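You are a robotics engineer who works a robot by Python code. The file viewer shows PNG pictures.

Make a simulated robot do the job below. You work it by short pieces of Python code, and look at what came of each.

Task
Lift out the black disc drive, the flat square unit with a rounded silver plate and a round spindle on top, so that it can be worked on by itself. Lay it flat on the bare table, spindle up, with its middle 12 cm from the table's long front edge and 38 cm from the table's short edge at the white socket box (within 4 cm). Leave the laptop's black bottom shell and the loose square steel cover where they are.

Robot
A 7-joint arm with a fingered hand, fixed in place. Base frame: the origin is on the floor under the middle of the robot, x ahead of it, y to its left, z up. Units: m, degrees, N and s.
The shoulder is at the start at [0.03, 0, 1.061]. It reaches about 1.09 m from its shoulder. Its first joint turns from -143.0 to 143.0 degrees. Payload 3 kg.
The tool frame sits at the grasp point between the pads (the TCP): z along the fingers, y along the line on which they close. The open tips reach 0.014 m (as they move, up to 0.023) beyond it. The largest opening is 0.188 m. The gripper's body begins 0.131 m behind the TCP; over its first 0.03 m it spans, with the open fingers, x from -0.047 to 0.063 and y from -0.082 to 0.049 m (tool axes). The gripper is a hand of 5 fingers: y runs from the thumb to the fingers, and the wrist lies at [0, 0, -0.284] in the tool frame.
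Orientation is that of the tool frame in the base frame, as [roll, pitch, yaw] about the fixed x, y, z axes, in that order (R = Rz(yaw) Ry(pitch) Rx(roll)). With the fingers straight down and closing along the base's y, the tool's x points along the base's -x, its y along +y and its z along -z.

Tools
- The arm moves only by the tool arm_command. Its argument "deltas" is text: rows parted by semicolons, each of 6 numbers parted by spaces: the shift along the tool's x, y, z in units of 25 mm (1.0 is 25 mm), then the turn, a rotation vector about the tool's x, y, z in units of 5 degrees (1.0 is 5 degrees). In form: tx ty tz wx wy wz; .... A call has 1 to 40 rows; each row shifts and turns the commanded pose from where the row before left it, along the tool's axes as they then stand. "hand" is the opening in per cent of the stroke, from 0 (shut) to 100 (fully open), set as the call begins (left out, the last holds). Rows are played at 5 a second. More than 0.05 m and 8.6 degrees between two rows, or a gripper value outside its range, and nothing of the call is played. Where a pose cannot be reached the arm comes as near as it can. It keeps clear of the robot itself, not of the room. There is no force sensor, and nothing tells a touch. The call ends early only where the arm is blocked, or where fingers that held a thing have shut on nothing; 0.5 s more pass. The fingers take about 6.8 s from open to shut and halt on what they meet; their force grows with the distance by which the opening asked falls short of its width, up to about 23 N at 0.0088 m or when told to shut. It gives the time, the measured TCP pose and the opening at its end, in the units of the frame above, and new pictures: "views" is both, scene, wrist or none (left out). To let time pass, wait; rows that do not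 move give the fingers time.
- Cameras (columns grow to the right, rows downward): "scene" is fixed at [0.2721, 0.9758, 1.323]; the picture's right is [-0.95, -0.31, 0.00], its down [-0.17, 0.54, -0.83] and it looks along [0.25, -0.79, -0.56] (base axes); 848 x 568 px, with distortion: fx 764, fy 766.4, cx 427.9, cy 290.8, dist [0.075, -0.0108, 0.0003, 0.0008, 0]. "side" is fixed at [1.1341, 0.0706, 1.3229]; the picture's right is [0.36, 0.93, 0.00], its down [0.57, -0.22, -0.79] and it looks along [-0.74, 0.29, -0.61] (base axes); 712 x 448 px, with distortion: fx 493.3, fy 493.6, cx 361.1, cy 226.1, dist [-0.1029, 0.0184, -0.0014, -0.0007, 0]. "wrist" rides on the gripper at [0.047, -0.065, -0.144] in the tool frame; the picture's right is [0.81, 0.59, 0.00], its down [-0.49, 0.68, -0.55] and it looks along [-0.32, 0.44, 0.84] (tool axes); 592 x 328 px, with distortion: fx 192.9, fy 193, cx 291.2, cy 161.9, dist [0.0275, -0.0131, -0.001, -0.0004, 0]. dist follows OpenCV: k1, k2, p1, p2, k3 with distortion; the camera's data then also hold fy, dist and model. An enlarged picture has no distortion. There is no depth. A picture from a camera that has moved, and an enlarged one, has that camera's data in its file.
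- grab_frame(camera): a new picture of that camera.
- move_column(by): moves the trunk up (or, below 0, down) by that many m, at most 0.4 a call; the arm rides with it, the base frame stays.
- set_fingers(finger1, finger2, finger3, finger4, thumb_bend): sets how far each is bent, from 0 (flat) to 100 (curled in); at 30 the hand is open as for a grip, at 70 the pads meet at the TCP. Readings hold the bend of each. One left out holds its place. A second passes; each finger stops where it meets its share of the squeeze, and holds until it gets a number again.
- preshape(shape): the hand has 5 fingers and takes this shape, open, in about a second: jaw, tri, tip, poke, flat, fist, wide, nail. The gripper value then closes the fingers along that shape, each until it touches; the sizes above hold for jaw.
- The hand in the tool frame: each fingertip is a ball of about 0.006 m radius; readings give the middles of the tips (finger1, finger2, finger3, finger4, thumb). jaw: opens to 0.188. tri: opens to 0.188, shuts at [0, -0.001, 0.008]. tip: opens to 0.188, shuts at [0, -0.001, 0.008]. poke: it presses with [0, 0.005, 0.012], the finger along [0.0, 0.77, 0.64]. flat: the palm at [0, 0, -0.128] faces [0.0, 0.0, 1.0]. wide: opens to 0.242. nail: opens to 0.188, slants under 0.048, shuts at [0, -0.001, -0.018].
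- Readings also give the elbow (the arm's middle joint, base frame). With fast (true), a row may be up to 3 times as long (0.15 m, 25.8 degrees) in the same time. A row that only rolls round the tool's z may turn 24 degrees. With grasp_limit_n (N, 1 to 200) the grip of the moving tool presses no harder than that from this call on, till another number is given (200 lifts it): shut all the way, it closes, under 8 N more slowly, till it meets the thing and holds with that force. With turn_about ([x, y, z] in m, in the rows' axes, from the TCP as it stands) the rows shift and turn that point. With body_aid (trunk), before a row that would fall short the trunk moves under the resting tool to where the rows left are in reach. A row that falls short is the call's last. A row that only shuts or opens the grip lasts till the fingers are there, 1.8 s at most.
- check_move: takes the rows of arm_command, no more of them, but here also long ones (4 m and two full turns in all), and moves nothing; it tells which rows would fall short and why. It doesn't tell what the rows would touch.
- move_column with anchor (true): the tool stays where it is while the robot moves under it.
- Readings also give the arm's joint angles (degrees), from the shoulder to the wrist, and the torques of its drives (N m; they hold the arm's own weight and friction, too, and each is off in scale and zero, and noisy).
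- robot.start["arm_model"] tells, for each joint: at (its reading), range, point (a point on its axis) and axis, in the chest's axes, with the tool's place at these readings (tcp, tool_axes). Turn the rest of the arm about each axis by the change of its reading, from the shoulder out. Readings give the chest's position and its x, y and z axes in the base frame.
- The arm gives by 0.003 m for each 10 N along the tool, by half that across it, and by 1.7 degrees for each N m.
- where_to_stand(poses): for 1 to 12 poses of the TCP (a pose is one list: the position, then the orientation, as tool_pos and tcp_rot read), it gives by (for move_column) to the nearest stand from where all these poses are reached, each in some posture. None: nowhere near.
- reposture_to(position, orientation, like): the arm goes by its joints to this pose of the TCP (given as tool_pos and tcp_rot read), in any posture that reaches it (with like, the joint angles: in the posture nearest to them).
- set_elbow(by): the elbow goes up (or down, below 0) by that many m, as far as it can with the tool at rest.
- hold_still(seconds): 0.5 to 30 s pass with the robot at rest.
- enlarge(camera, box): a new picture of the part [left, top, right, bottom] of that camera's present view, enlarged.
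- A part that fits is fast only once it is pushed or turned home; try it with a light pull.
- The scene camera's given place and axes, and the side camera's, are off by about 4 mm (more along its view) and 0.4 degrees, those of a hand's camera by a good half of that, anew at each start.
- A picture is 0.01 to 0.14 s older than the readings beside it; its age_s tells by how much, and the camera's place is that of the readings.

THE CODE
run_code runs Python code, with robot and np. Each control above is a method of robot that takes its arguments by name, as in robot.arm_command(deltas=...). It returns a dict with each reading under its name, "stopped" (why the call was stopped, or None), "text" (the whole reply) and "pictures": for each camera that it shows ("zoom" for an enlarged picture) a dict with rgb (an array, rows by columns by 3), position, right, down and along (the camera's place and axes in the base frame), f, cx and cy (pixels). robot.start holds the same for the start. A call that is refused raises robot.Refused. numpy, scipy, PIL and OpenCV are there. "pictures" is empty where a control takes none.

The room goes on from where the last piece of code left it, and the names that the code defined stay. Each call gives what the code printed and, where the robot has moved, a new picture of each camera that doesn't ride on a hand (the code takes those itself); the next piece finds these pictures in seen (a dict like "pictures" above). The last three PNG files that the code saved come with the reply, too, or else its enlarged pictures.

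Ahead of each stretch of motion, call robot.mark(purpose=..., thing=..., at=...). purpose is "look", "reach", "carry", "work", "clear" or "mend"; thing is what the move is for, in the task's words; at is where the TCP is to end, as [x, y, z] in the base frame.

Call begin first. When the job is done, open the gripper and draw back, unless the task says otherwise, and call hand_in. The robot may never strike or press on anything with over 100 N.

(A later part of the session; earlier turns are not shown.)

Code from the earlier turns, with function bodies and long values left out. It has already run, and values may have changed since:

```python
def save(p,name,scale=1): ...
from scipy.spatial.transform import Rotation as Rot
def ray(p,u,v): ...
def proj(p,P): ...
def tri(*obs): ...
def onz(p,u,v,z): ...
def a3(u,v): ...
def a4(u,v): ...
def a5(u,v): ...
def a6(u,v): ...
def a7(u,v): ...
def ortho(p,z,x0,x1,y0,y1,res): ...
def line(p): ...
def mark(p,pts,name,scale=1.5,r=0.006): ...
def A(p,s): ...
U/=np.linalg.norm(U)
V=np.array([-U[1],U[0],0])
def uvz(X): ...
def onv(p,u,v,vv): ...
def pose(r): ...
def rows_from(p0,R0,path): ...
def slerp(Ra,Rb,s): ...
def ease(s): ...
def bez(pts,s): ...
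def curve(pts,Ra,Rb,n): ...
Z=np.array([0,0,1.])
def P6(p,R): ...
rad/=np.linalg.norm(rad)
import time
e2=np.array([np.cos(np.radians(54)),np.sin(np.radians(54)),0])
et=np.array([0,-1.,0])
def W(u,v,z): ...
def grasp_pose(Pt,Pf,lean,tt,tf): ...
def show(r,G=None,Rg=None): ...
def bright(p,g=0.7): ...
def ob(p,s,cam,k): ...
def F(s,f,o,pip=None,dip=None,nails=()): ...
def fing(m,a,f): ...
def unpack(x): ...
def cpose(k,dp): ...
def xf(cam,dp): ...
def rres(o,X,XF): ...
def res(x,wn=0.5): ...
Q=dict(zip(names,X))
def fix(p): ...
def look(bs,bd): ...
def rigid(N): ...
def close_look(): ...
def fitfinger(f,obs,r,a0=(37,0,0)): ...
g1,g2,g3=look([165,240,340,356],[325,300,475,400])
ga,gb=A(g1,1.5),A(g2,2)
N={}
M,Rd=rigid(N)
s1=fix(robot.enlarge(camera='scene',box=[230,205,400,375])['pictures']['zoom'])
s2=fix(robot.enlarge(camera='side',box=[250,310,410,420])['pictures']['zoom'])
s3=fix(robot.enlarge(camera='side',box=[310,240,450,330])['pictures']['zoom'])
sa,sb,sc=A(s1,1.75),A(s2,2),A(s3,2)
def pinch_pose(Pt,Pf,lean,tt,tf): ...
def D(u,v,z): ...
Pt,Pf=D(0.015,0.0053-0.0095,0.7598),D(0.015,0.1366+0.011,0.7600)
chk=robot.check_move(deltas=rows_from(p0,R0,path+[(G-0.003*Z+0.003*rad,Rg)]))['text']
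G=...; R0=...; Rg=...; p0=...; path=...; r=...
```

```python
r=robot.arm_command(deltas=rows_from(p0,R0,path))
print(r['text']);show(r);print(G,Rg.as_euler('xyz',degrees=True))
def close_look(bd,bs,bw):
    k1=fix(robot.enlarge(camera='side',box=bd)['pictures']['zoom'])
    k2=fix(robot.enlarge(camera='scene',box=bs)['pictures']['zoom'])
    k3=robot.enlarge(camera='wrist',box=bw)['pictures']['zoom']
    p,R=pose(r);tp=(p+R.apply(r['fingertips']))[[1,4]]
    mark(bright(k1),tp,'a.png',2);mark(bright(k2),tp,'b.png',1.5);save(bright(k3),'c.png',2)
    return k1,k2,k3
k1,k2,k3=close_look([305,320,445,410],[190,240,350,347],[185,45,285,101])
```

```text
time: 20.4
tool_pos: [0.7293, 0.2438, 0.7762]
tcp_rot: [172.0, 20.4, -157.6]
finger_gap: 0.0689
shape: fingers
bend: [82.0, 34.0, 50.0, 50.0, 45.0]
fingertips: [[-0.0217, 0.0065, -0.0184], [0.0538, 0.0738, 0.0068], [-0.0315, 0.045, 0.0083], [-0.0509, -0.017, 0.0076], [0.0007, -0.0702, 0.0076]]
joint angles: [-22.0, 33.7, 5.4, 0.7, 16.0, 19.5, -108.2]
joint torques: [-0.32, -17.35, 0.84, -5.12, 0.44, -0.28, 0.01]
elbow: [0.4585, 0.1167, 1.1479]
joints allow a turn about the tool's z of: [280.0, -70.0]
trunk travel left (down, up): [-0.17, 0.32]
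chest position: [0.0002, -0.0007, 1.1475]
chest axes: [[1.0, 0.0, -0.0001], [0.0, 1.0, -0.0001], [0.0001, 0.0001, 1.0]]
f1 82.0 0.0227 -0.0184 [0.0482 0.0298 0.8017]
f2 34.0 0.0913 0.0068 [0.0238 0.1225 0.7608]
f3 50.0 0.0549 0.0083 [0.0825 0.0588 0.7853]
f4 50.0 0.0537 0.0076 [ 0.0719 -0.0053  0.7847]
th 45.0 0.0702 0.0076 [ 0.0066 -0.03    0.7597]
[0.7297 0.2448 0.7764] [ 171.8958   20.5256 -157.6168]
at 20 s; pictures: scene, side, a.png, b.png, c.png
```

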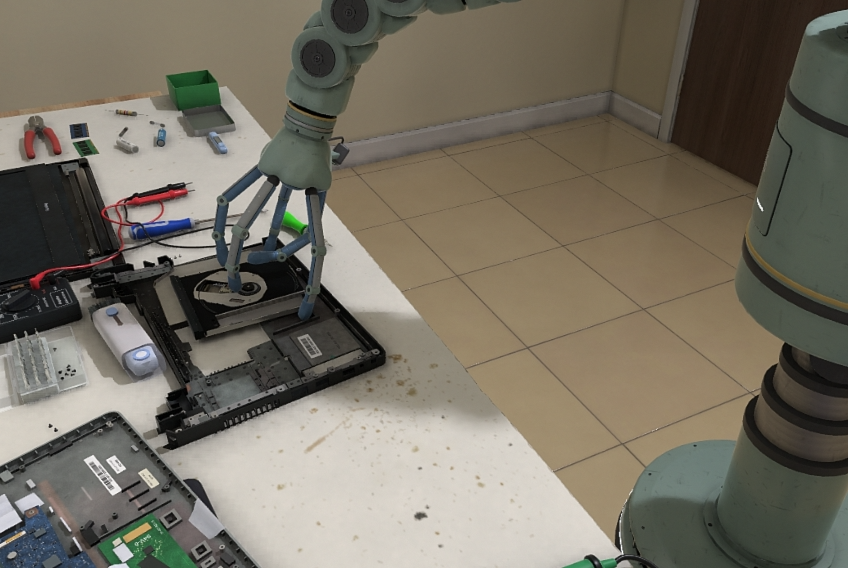

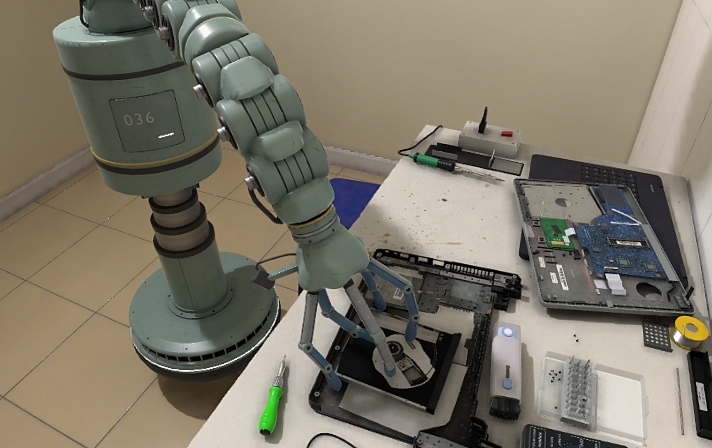

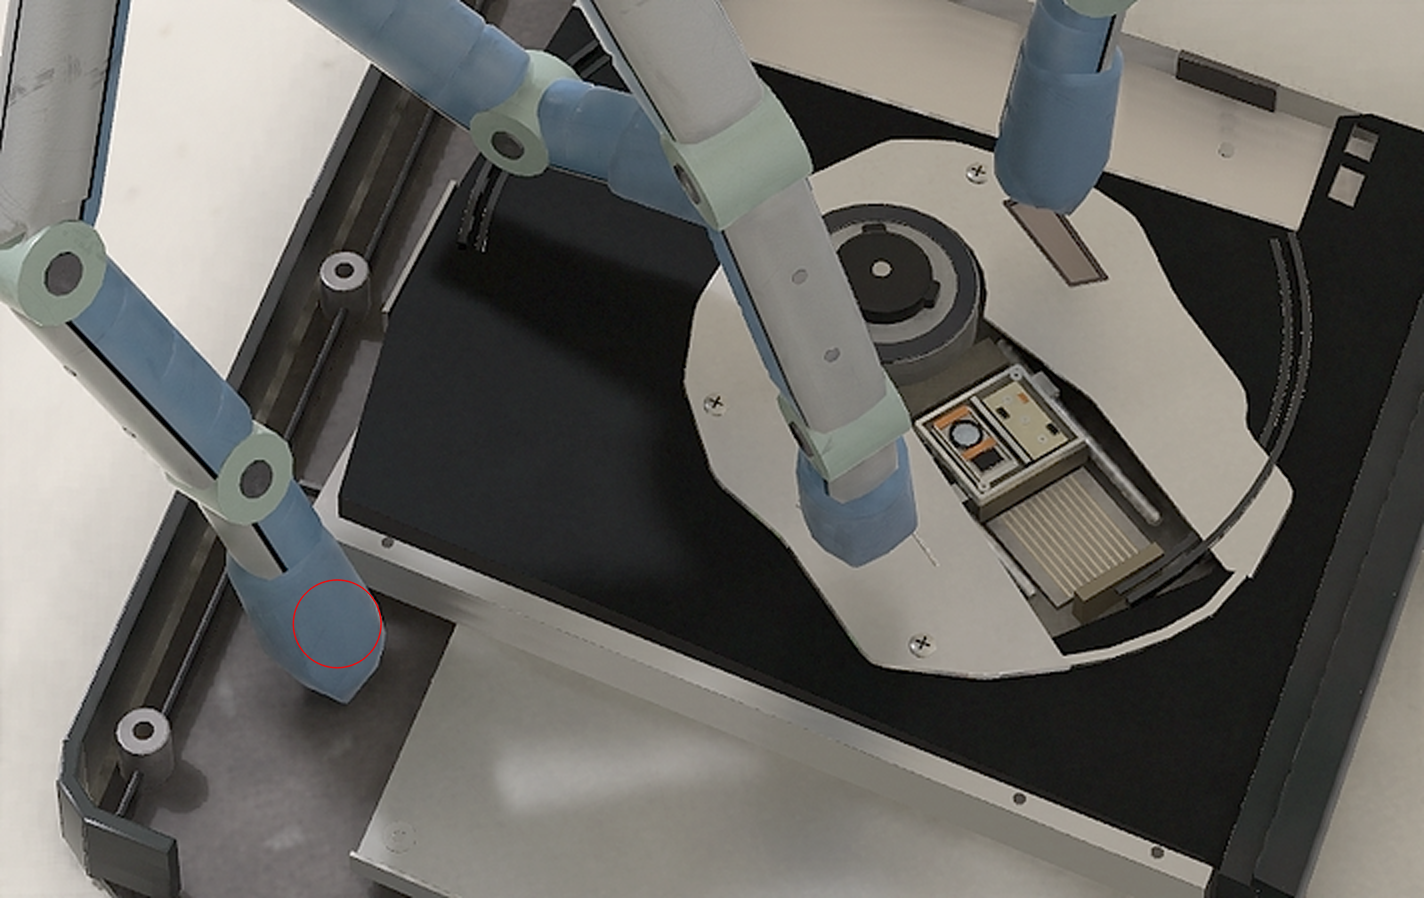

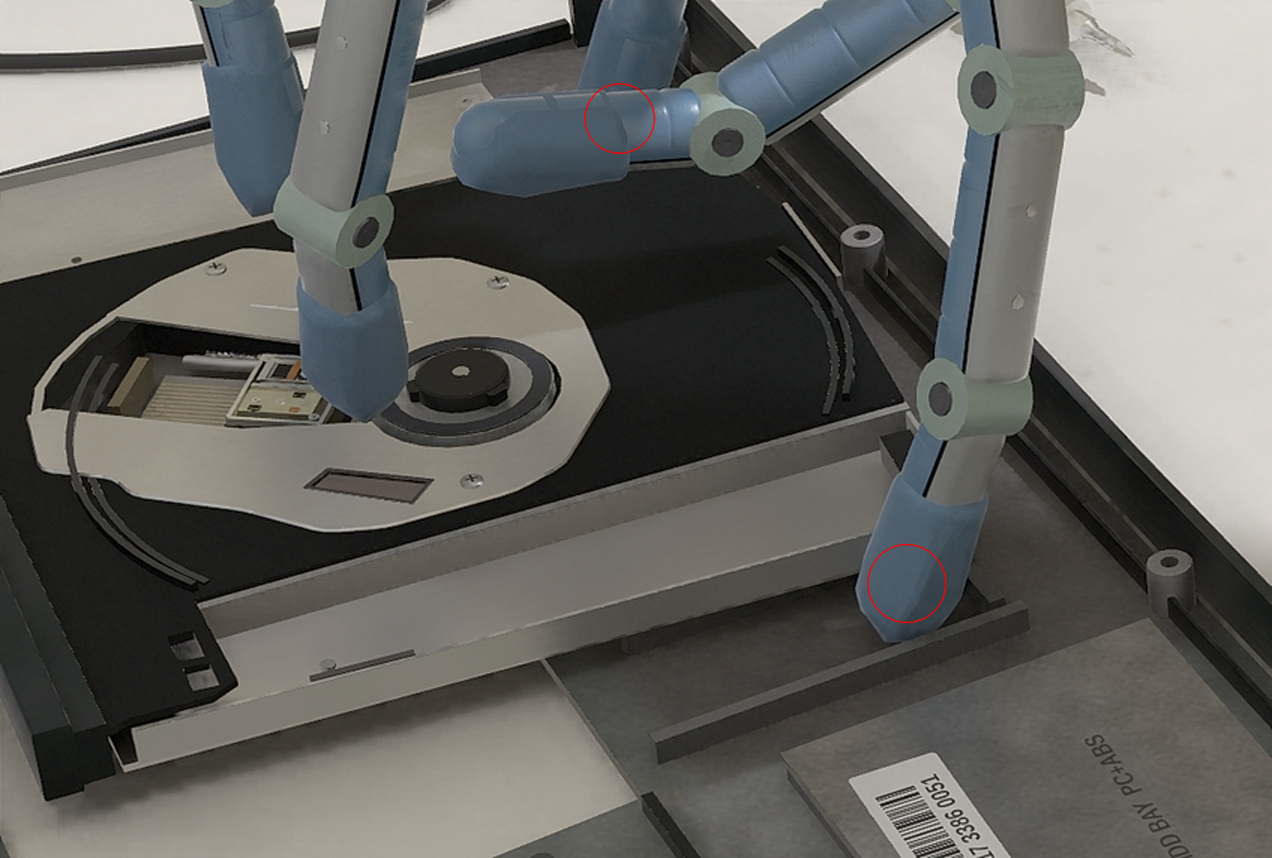

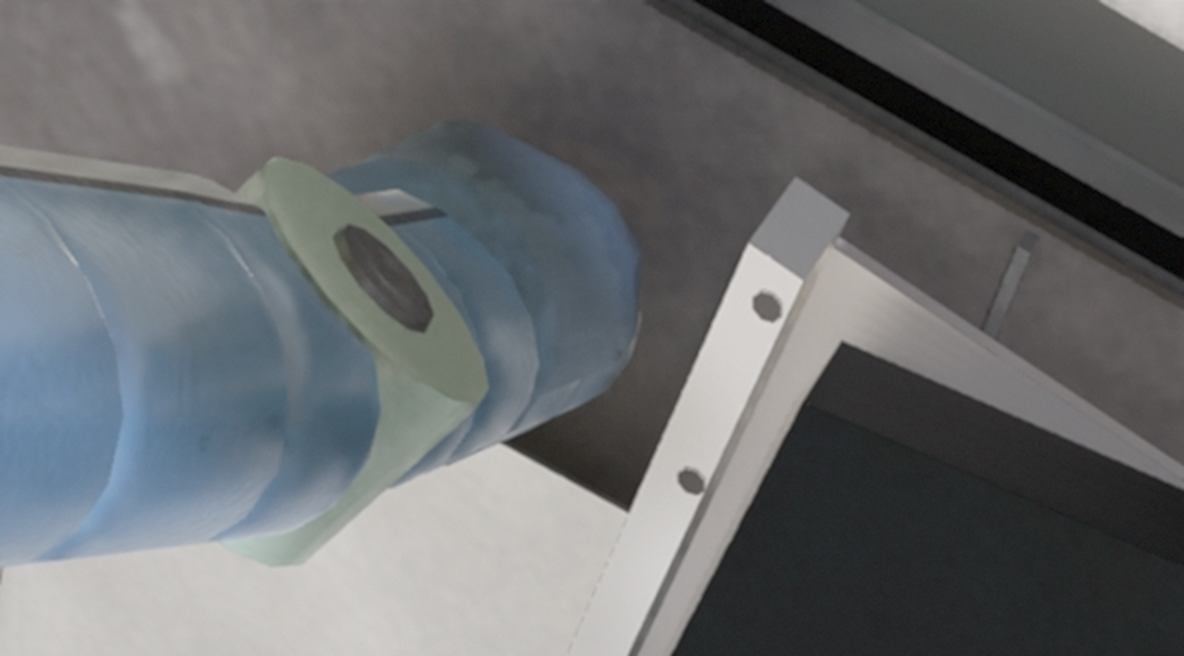

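```python
r=robot.set_fingers(finger2=43,thumb_bend=45.3)
print(r['text']);show(r)
time.sleep(0.8)
k1,k2,k3=close_look([305,320,445,410],[190,240,350,347],[185,45,285,101])
```

```text
time: 21.5
tool_pos: [0.7288, 0.2441, 0.7762]
tcp_rot: [171.9, 20.4, -157.5]
finger_gap: 0.067
shape: fingers
bend: [82.0, 38.0, 50.0, 50.0, 45.0]
fingertips: [[-0.0217, 0.0065, -0.0184], [0.048, 0.066, 0.0079], [-0.0315, 0.045, 0.0083], [-0.0509, -0.017, 0.0076], [-0.0001, -0.0665, 0.0077]]
joint angles: [-22.0, 33.7, 5.3, 0.8, 16.0, 19.4, -108.4]
joint torques: [0.1, -18.57, 1.67, -5.03, 0.39, -0.56, 0.05]
elbow: [0.4561, 0.1198, 1.15]
trunk travel left (down, up): [-0.17, 0.32]
chest position: [0.0001, -0.0008, 1.1475]
chest axes: [[1.0, 0.0, 0.0], [0.0, 1.0, 0.0], [0.0, 0.0, 1.0]]
f1 82.0 0.0227 -0.0184 [0.0481 0.0303 0.8017]
f2 38.0 0.0816 0.0079 [0.0254 0.1134 0.7609]
f3 50.0 0.0549 0.0083 [0.0824 0.0595 0.7854]
f4 50.0 0.0537 0.0076 [ 0.0719 -0.0046  0.7846]
th 45.0 0.0665 0.0077 [ 0.009  -0.0265  0.7603]
at 22 s; pictures: scene, side, a.png, b.png, c.png
```

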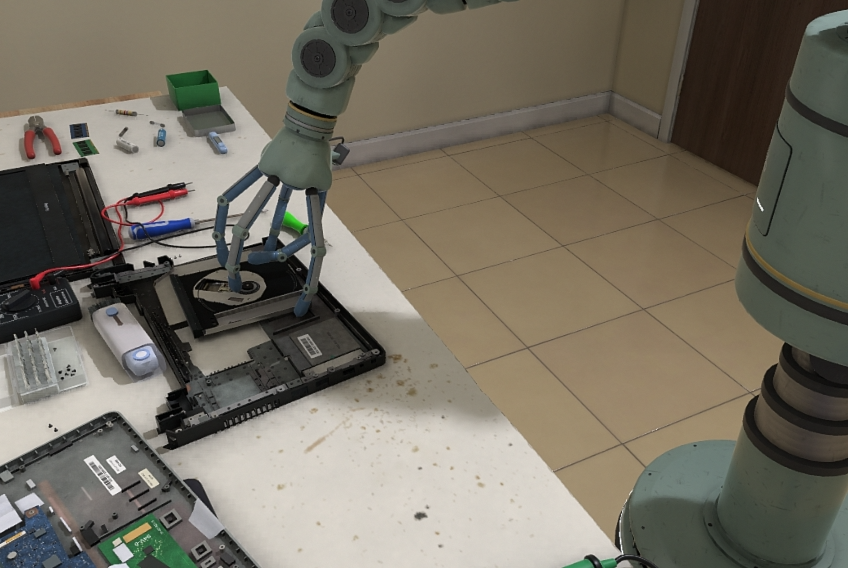

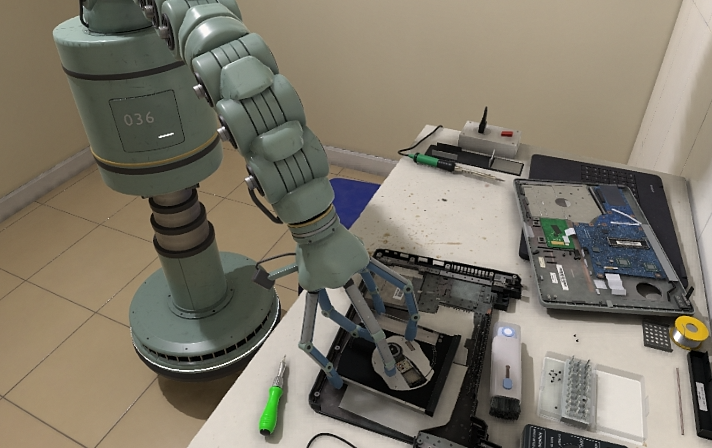

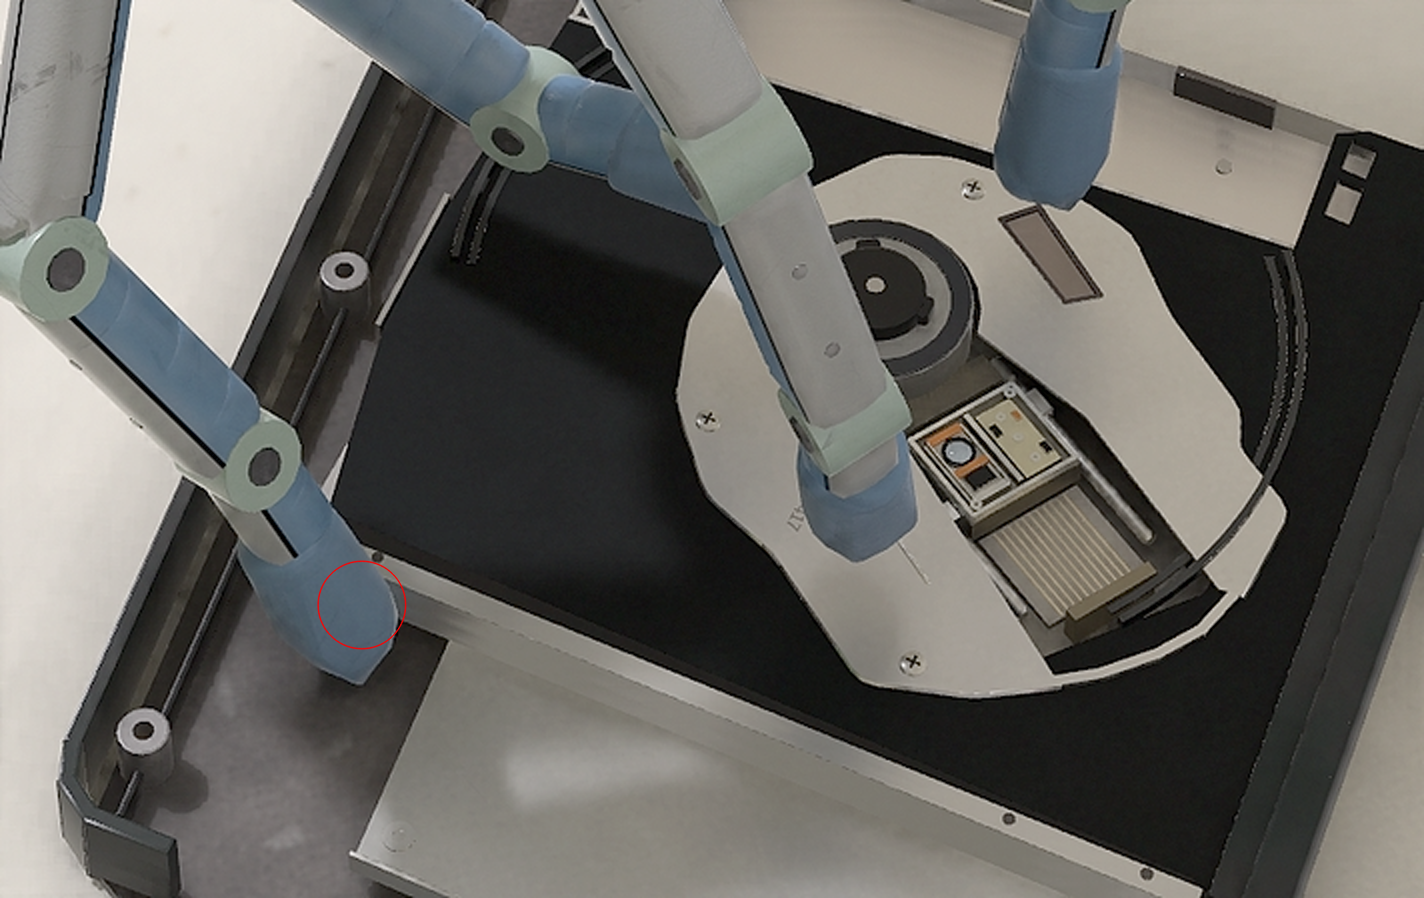

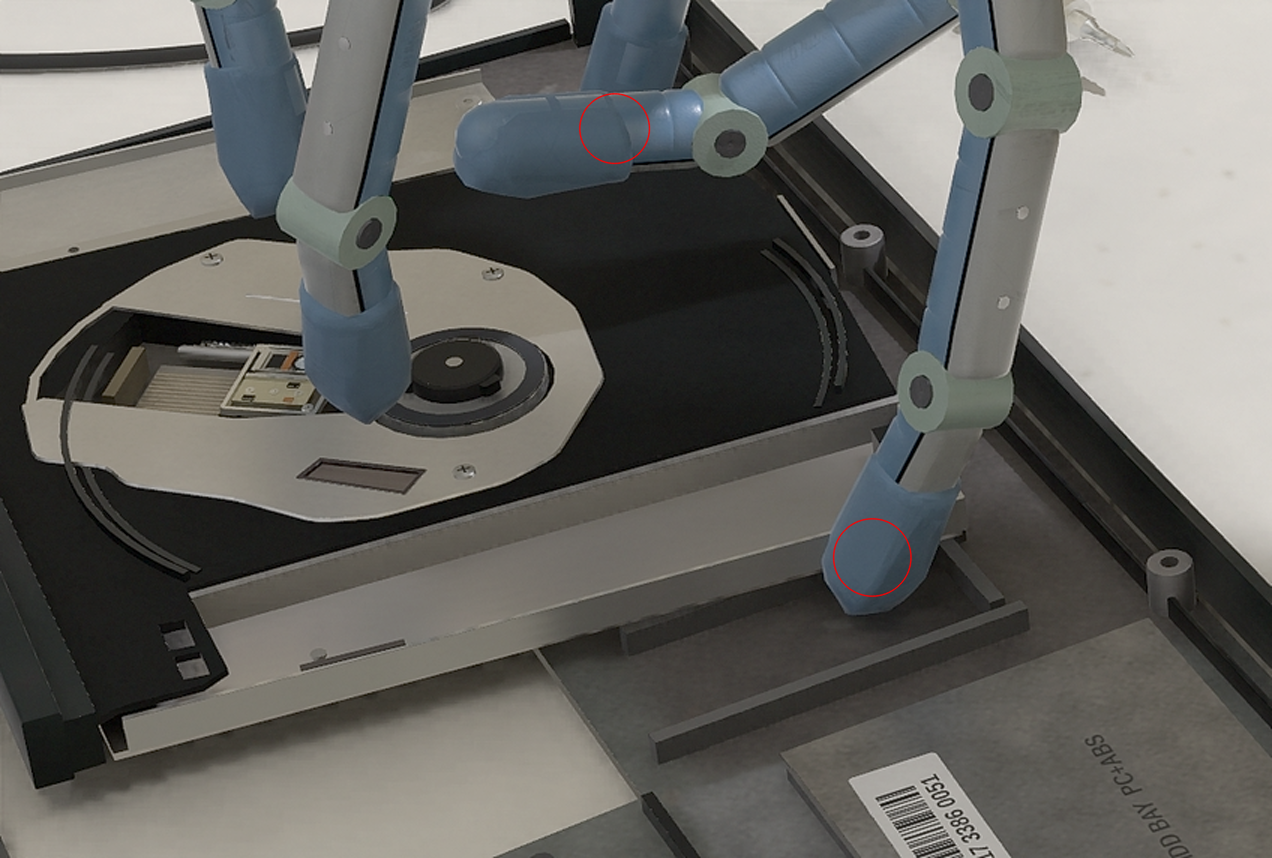

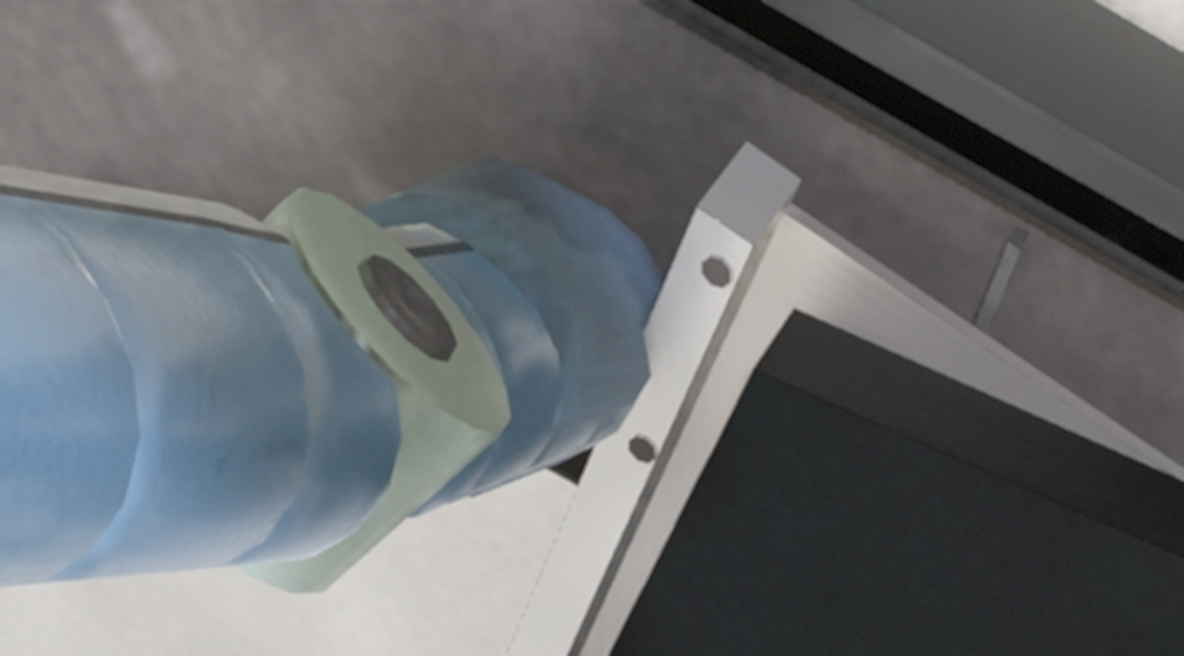

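```python
p0,R0=pose(r);r_grip=r
robot.mark(purpose='mend',thing='black disc drive',at=[float(x) for x in p0-0.05*U+0.02*V+0.009*Z])
path=[(p0+d*Z,R0) for d in (0.001,0.004,0.008,0.012,0.015,0.016)]
r=robot.arm_command(deltas=rows_from(p0,R0,path))
print(r['text']);show(r)
k1,k2,k3=close_look([300,310,475,422],[160,230,345,354],[185,45,285,101])
```

```text
time: 23.0
tool_pos: [0.7287, 0.2427, 0.7907]
tcp_rot: [171.9, 20.4, -157.5]
finger_gap: 0.0671
shape: fingers
bend: [82.0, 38.0, 50.0, 50.0, 45.0]
fingertips: [[-0.0217, 0.0065, -0.0184], [0.048, 0.0647, 0.0074], [-0.0315, 0.045, 0.0083], [-0.0509, -0.017, 0.0076], [0.0005, -0.0688, 0.008]]
joint angles: [-21.9, 32.6, 5.4, 1.8, 15.6, 19.1, -108.7]
joint torques: [-0.21, -19.35, 0.83, -5.53, 0.38, -0.76, 0.1]
elbow: [0.4573, 0.1179, 1.1652]
joints allow a turn about the tool's z of: [280.0, -70.0]
trunk travel left (down, up): [-0.17, 0.32]
chest position: [0.0002, -0.0007, 1.1475]
chest axes: [[1.0, 0.0, -0.0001], [0.0, 1.0, -0.0001], [0.0001, 0.0001, 1.0]]
f1 82.0 0.0227 -0.0184 [0.0469 0.0295 0.8162]
f2 38.0 0.0806 0.0074 [0.0236 0.1115 0.7756]
f3 50.0 0.0549 0.0083 [0.0812 0.0587 0.7999]
f4 50.0 0.0537 0.0076 [ 0.0707 -0.0055  0.7991]
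th 45.0 0.0688 0.008 [ 0.0065 -0.0292  0.774 ]
at 23 s; pictures: scene, side, a.png, b.png, c.png
```

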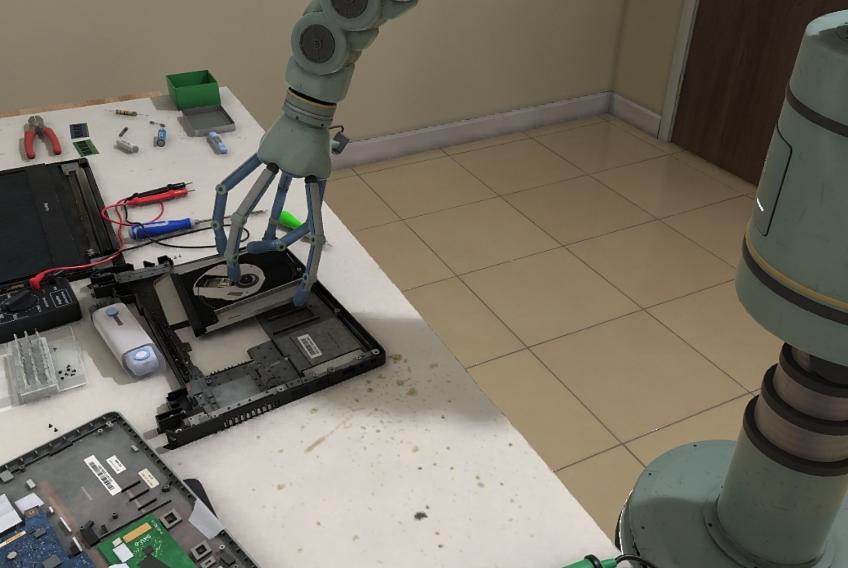

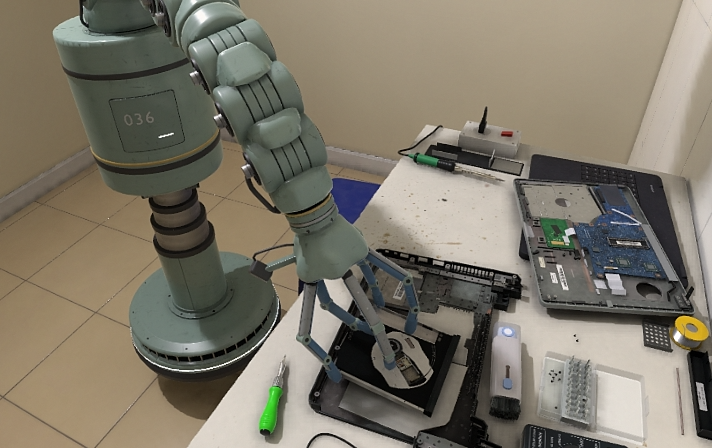

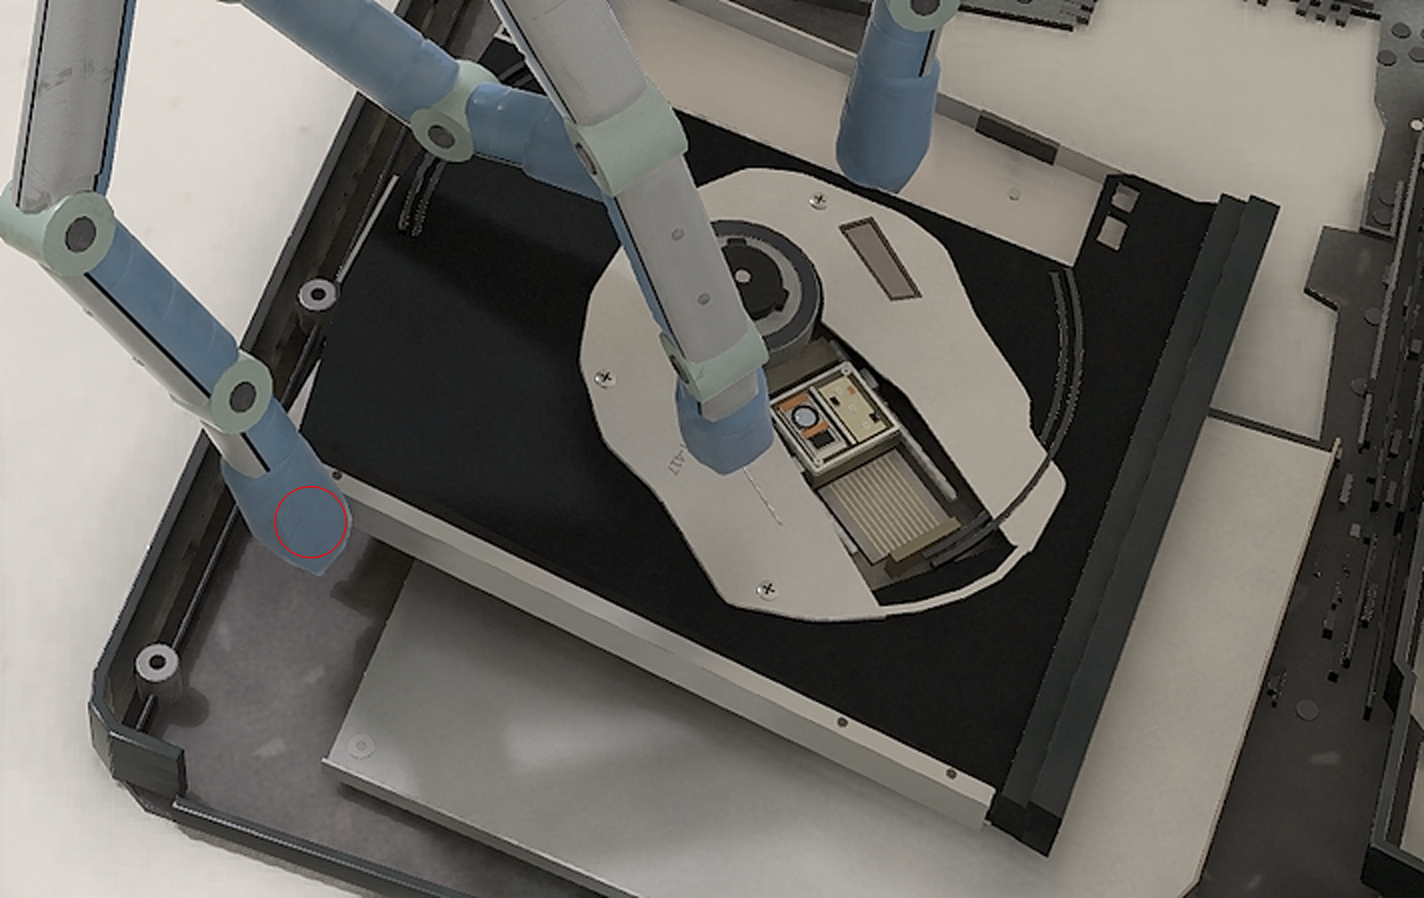

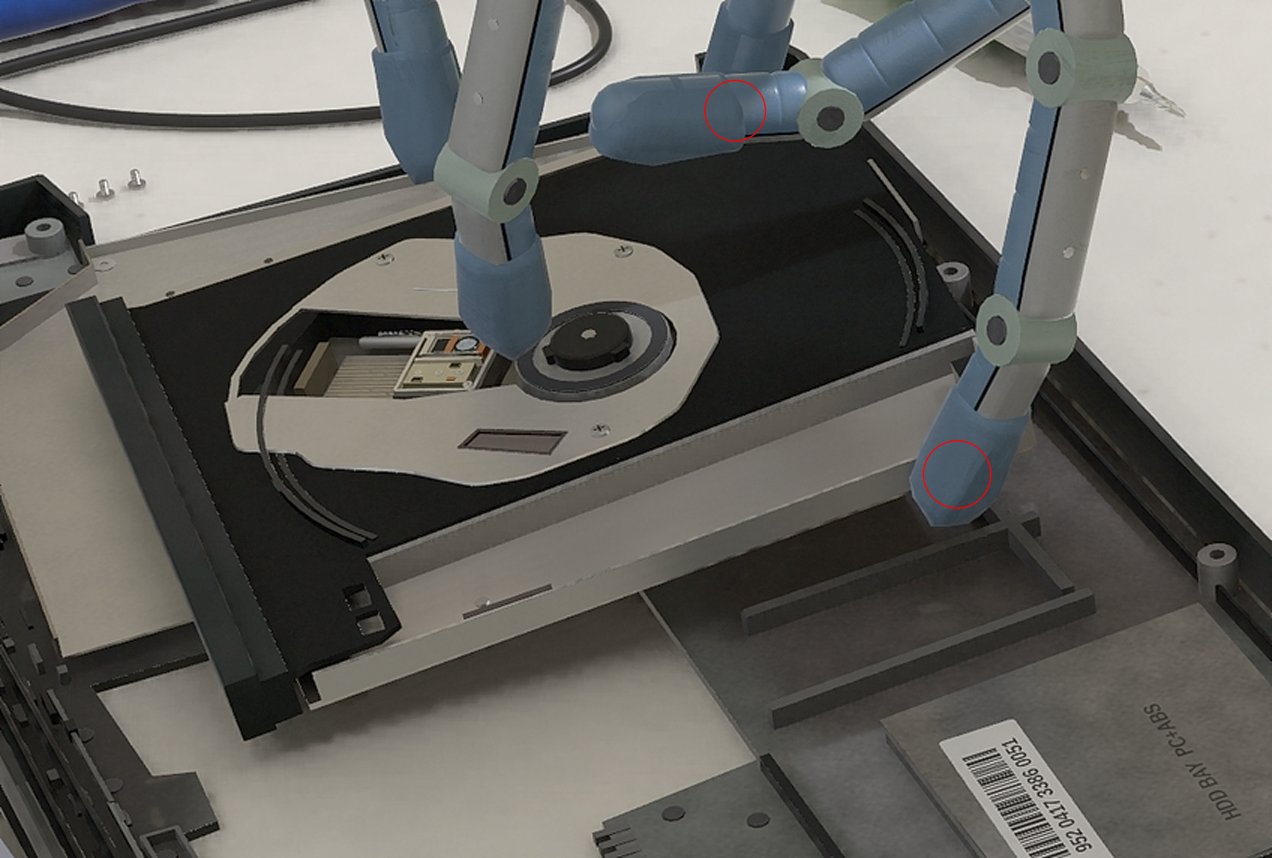

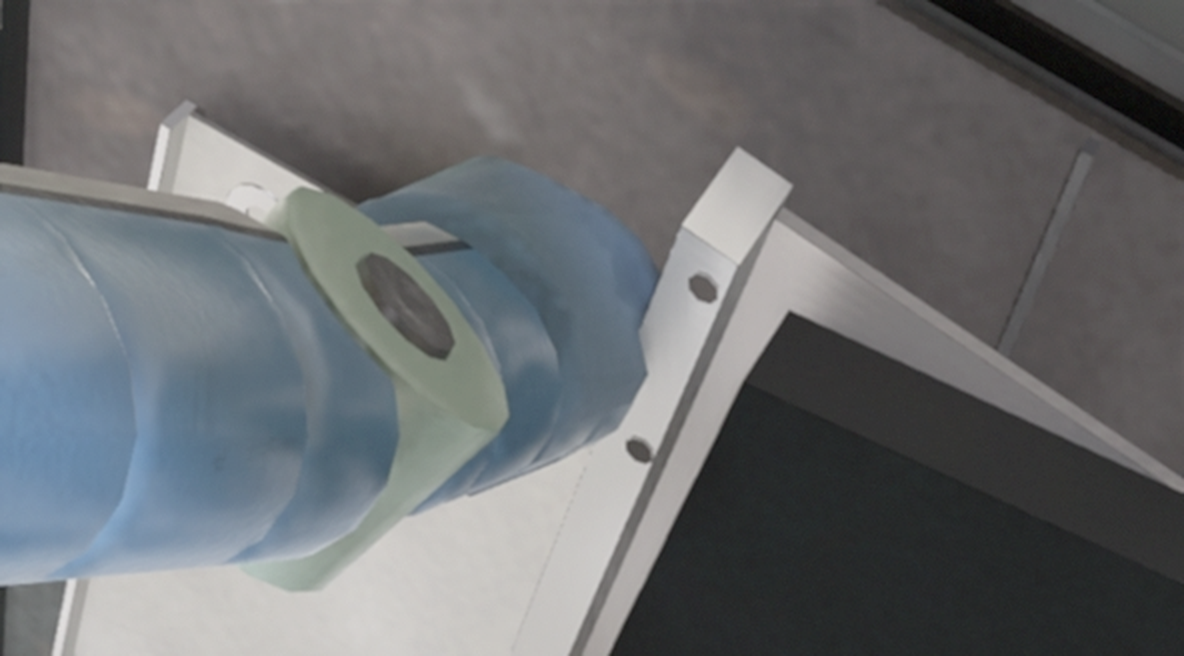

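```python
p0,R0=pose(r)
Gr=p0-0.057*U+0.025*V-0.0042*Z
Rr=Rot.from_rotvec(np.radians(-0.55)*U)*R0
path=curve([p0,p0+0.008*Z,Gr+0.012*Z,Gr+0.012*Z,Gr],R0,Rr,13)
tth,tf2=np.array(r['fingertips'][4]),np.array(r['fingertips'][1])
for p,R in path: print(uvz(p+R.apply(tth)),uvz(p+R.apply(tf2)))
chk=robot.check_move(deltas=rows_from(p0,R0,path))['text'];print(chk)
if chk.startswith('every row'):
    robot.mark(purpose='mend',thing='black disc drive',at=[float(x) for x in Gr])
    r=robot.arm_command(deltas=rows_from(p0,R0,path))
    print(r['text']);show(r)
    k1,k2,k3=close_look([265,290,460,415],[195,225,380,349],[185,45,285,101])
```

```text
[ 0.0064 -0.0291  0.7746] [0.0235 0.1115 0.7762]
[ 0.0052 -0.0286  0.7759] [0.0223 0.112  0.7774]
[ 0.0013 -0.0269  0.7776] [0.0184 0.1137 0.779 ]
[-0.0062 -0.0237  0.7792] [0.0109 0.117  0.7805]
[-0.0164 -0.0192  0.7804] [0.0007 0.1215 0.7816]
[-0.0275 -0.0143  0.7809] [-0.0104  0.1263  0.782 ]
[-0.0373 -0.01    0.7807] [-0.0202  0.1306  0.7816]
[-0.0444 -0.007   0.7797] [-0.0273  0.1337  0.7804]
[-0.0484 -0.0052  0.778 ] [-0.0313  0.1354  0.7785]
[-0.05   -0.0045  0.7756] [-0.0329  0.1361  0.7761]
[-0.0505 -0.0043  0.7732] [-0.0334  0.1363  0.7735]
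[-0.0505 -0.0043  0.7712] [-0.0334  0.1363  0.7715]
[-0.0505 -0.0043  0.7704] [-0.0334  0.1363  0.7707]
every row is in reach
fingertips at the last pose, as now bent (base frame): [[0.683, 0.225, 0.812], [0.606, 0.259, 0.771], [0.684, 0.269, 0.797], [0.726, 0.221, 0.796], [0.704, 0.157, 0.772]]
time: 26.1
tool_pos: [0.6737, 0.2165, 0.7873]
tcp_rot: [172.5, 21.0, -157.6]
finger_gap: 0.0669
shape: fingers
bend: [82.0, 38.0, 50.0, 50.0, 45.0]
fingertips: [[-0.0217, 0.0065, -0.0184], [0.047, 0.0644, 0.0083], [-0.0315, 0.045, 0.0083], [-0.0509, -0.017, 0.0076], [0.0005, -0.0688, 0.008]]
joint angles: [-19.8, 26.4, 5.2, 12.9, 19.4, 10.5, -119.4]
joint torques: [-0.16, -18.23, 0.3, -4.32, 0.28, -0.45, 0.07]
elbow: [0.4419, 0.0997, 1.2256]
joints allow a turn about the tool's z of: [290.0, -80.0]
trunk travel left (down, up): [-0.17, 0.32]
chest position: [0.0001, -0.0007, 1.1475]
chest axes: [[1.0, 0.0, 0.0], [0.0, 1.0, 0.0], [0.0, 0.0, 1.0]]
f1 82.0 0.0227 -0.0184 [-0.0083  0.0557  0.8129]
f2 38.0 0.0797 0.0083 [-0.03    0.1365  0.7706]
f3 50.0 0.0549 0.0083 [0.0262 0.0844 0.7964]
f4 50.0 0.0537 0.0076 [0.0154 0.0204 0.7964]
th 45.0 0.0688 0.008 [-0.0489 -0.0033  0.7713]
at 26 s; pictures: scene, side, a.png, b.png, c.png
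```

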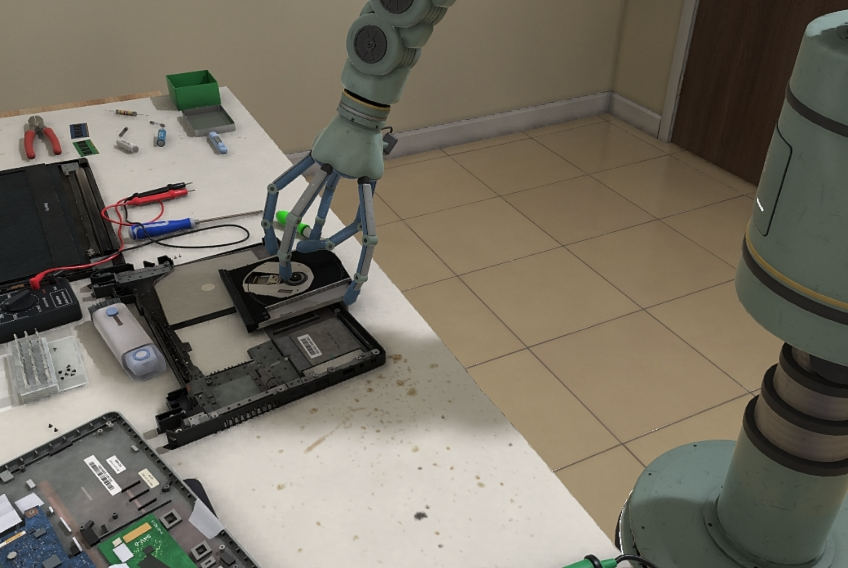

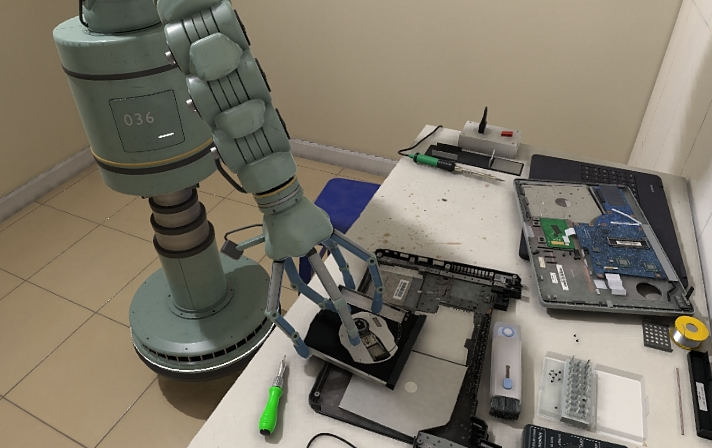

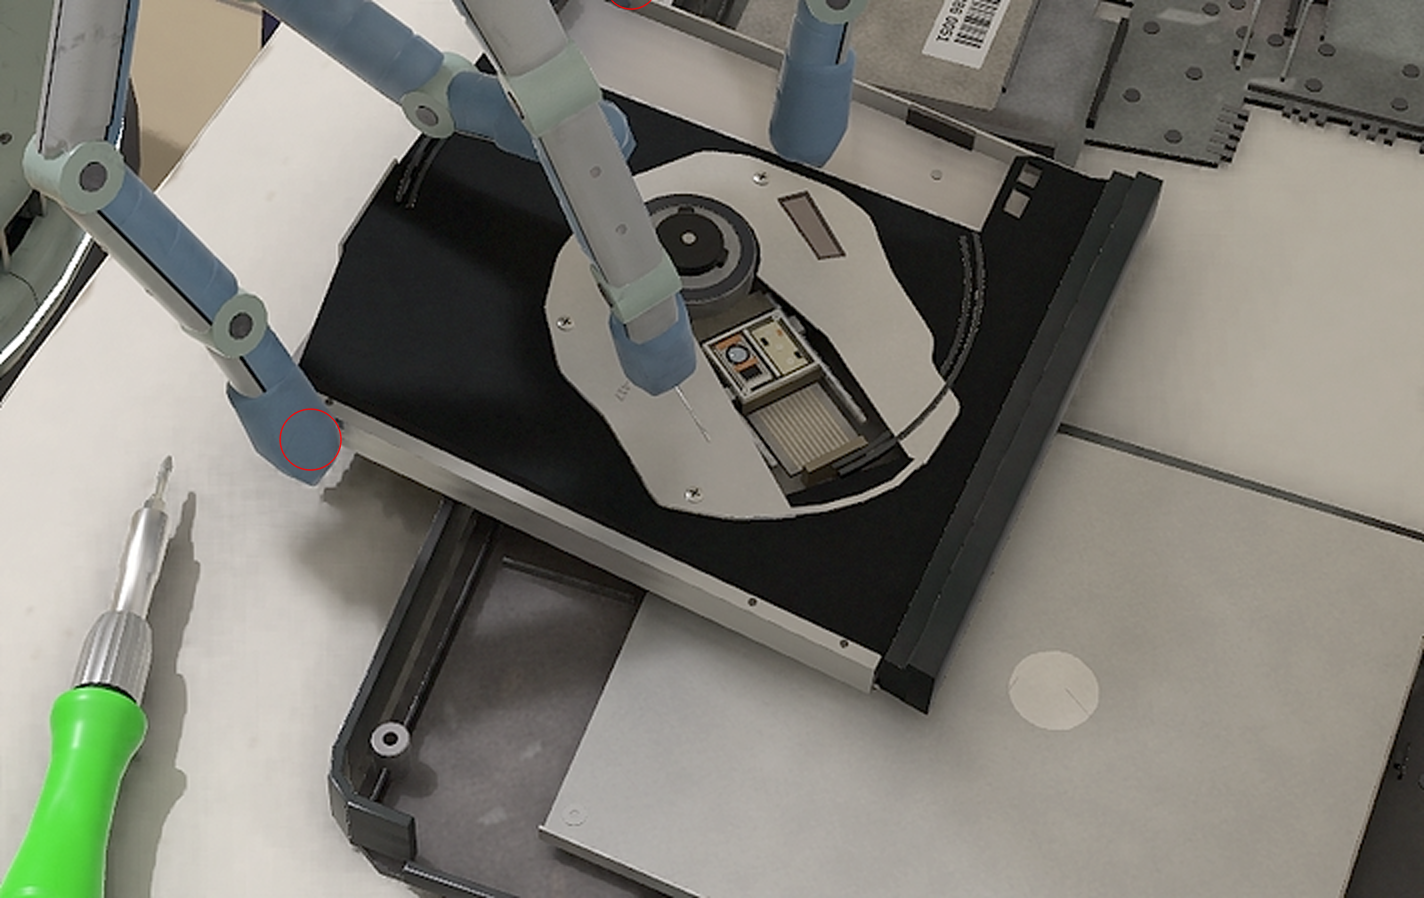

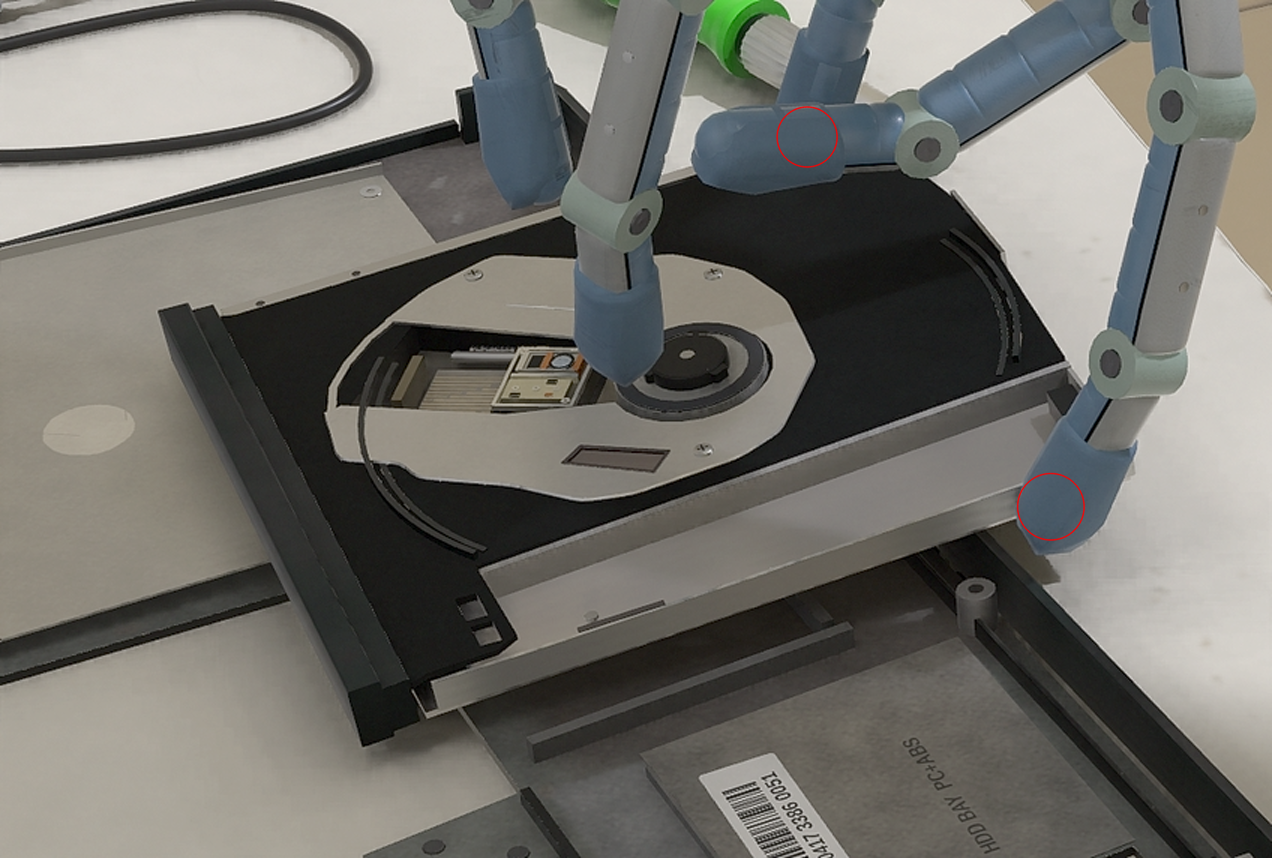

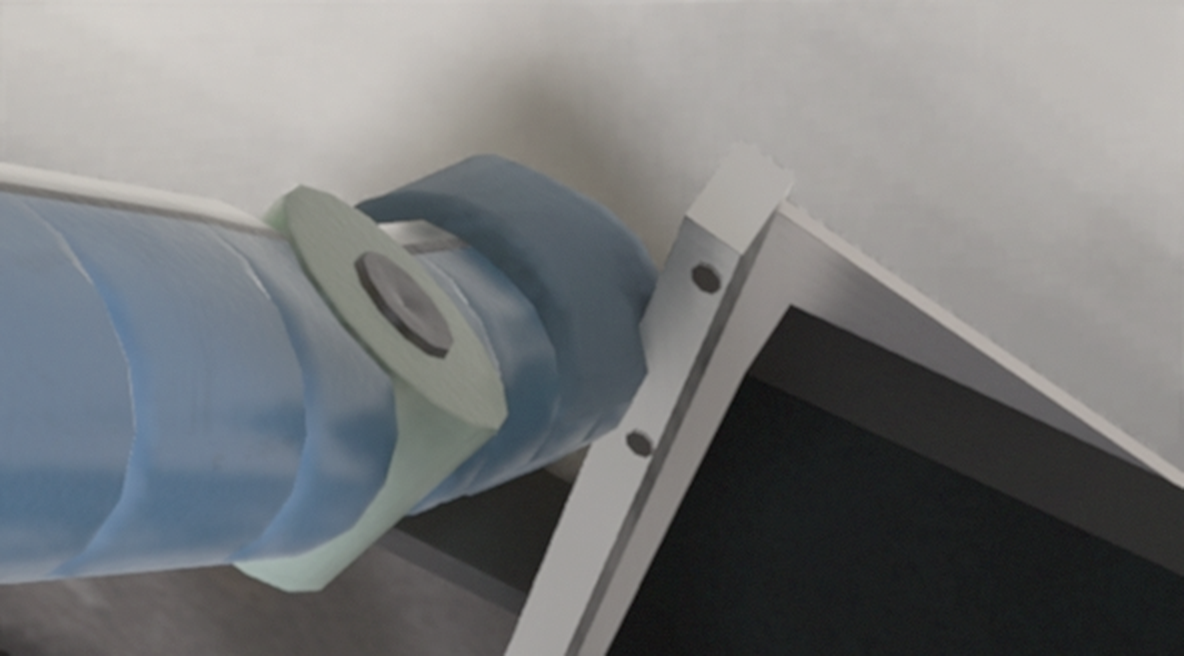

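```python
ka,kb=A(k1,2),A(k2,1.5)
N={}
for k,(a,b) in {'spindle':((689,238),(687,354)),'screw1':((761,177),(704,449)),'screw2':((565,322),(713,273)),'screw3':((694,493),(473,273)),'rh3':((752,602),(356,273)),'rh4':((844,643),(260,303)),'rivet':((936,174),(591,615)),'bez_top_b':((1162,181),(348,691))}.items():
    N[k],e=tri(ka(*a),kb(*b));print(k,uvz(N[k]),round(e[0],4))
M,Rd=rigid(N);print(np.degrees(Rd.as_rotvec()))
for v in (0.0053,0.1366):
    a,b=uvz(M(W(0,v,0.7562))),uvz(M(W(0.14,v,0.7562)));print(a,b,'at rim',a[2]+(b[2]-a[2])*(-0.0185-a[0])/(b[0]-a[0]))
print('cover',uvz(tri(ka(574,816),kb(370,191))[0])-uvz(Q['cover_hole']),'boss1',uvz(onz(*kb(976,589),Q['boss1'][2]))-uvz(Q['boss1']))
if a[2]+(b[2]-a[2])*(-0.0185-a[0])/(b[0]-a[0])<0.7665:
    r=robot.set_fingers(finger2=34,thumb_bend=43)
    print(r['text']);show(r)
    time.sleep(0.8)
    k1,k2,k3=close_look([265,290,460,415],[195,225,380,349],[185,45,285,101])
```

```text
spindle [0.0074 0.0642 0.7766] 0.0001
screw1 [0.0156 0.0884 0.7722] 0.0
screw2 [-0.0101  0.0374  0.7741] 0.0001
screw3 [0.0269 0.0079 0.771 ] 0.0
rh3 [ 0.0442 -0.0098  0.7674] 0.0
rh4 [ 0.063  -0.012   0.7658] 0.0
rivet [0.0487 0.1103 0.7612] 0.0
bez_top_b [0.0963 0.1173 0.768 ] 0.0001
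[-3.9282  3.1067 -8.0479]
[-0.064   0.0035  0.769 ] [ 0.0741 -0.016   0.7569] at rim 0.7650412424969584
[-0.0457  0.1335  0.768 ] [0.0924 0.114  0.7559] at rim 0.76565256274716
cover [-0.0004 -0.0012 -0.    ] boss1 [0.0001 0.0002 0.    ]
time: 27.0
tool_pos: [0.6733, 0.2164, 0.7873]
tcp_rot: [172.6, 21.0, -157.8]
finger_gap: 0.0693
shape: fingers
bend: [82.0, 34.0, 50.0, 50.0, 45.0]
fingertips: [[-0.0217, 0.0065, -0.0184], [0.0526, 0.0727, 0.008], [-0.0315, 0.045, 0.0083], [-0.0509, -0.017, 0.0076], [0.0001, -0.0704, 0.0076]]
joint angles: [-19.8, 26.4, 5.2, 12.9, 19.3, 10.6, -119.3]
joint torques: [-0.03, -16.69, 0.22, -3.43, 0.3, -0.33, 0.02]
elbow: [0.4422, 0.1044, 1.2252]
trunk travel left (down, up): [-0.17, 0.32]
chest position: [0.0001, -0.0008, 1.1475]
chest axes: [[1.0, 0.0, 0.0], [0.0, 1.0, 0.0], [0.0, 0.0, 1.0]]
f1 82.0 0.0227 -0.0184 [-0.0087  0.0559  0.8129]
f2 34.0 0.0897 0.008 [-0.0312  0.1467  0.7698]
f3 50.0 0.0549 0.0083 [0.026  0.0845 0.7963]
f4 50.0 0.0537 0.0076 [0.0149 0.0205 0.7965]
th 45.0 0.0704 0.0076 [-0.05   -0.0046  0.7718]
at 27 s; pictures: scene, side, a.png, b.png, c.png
```

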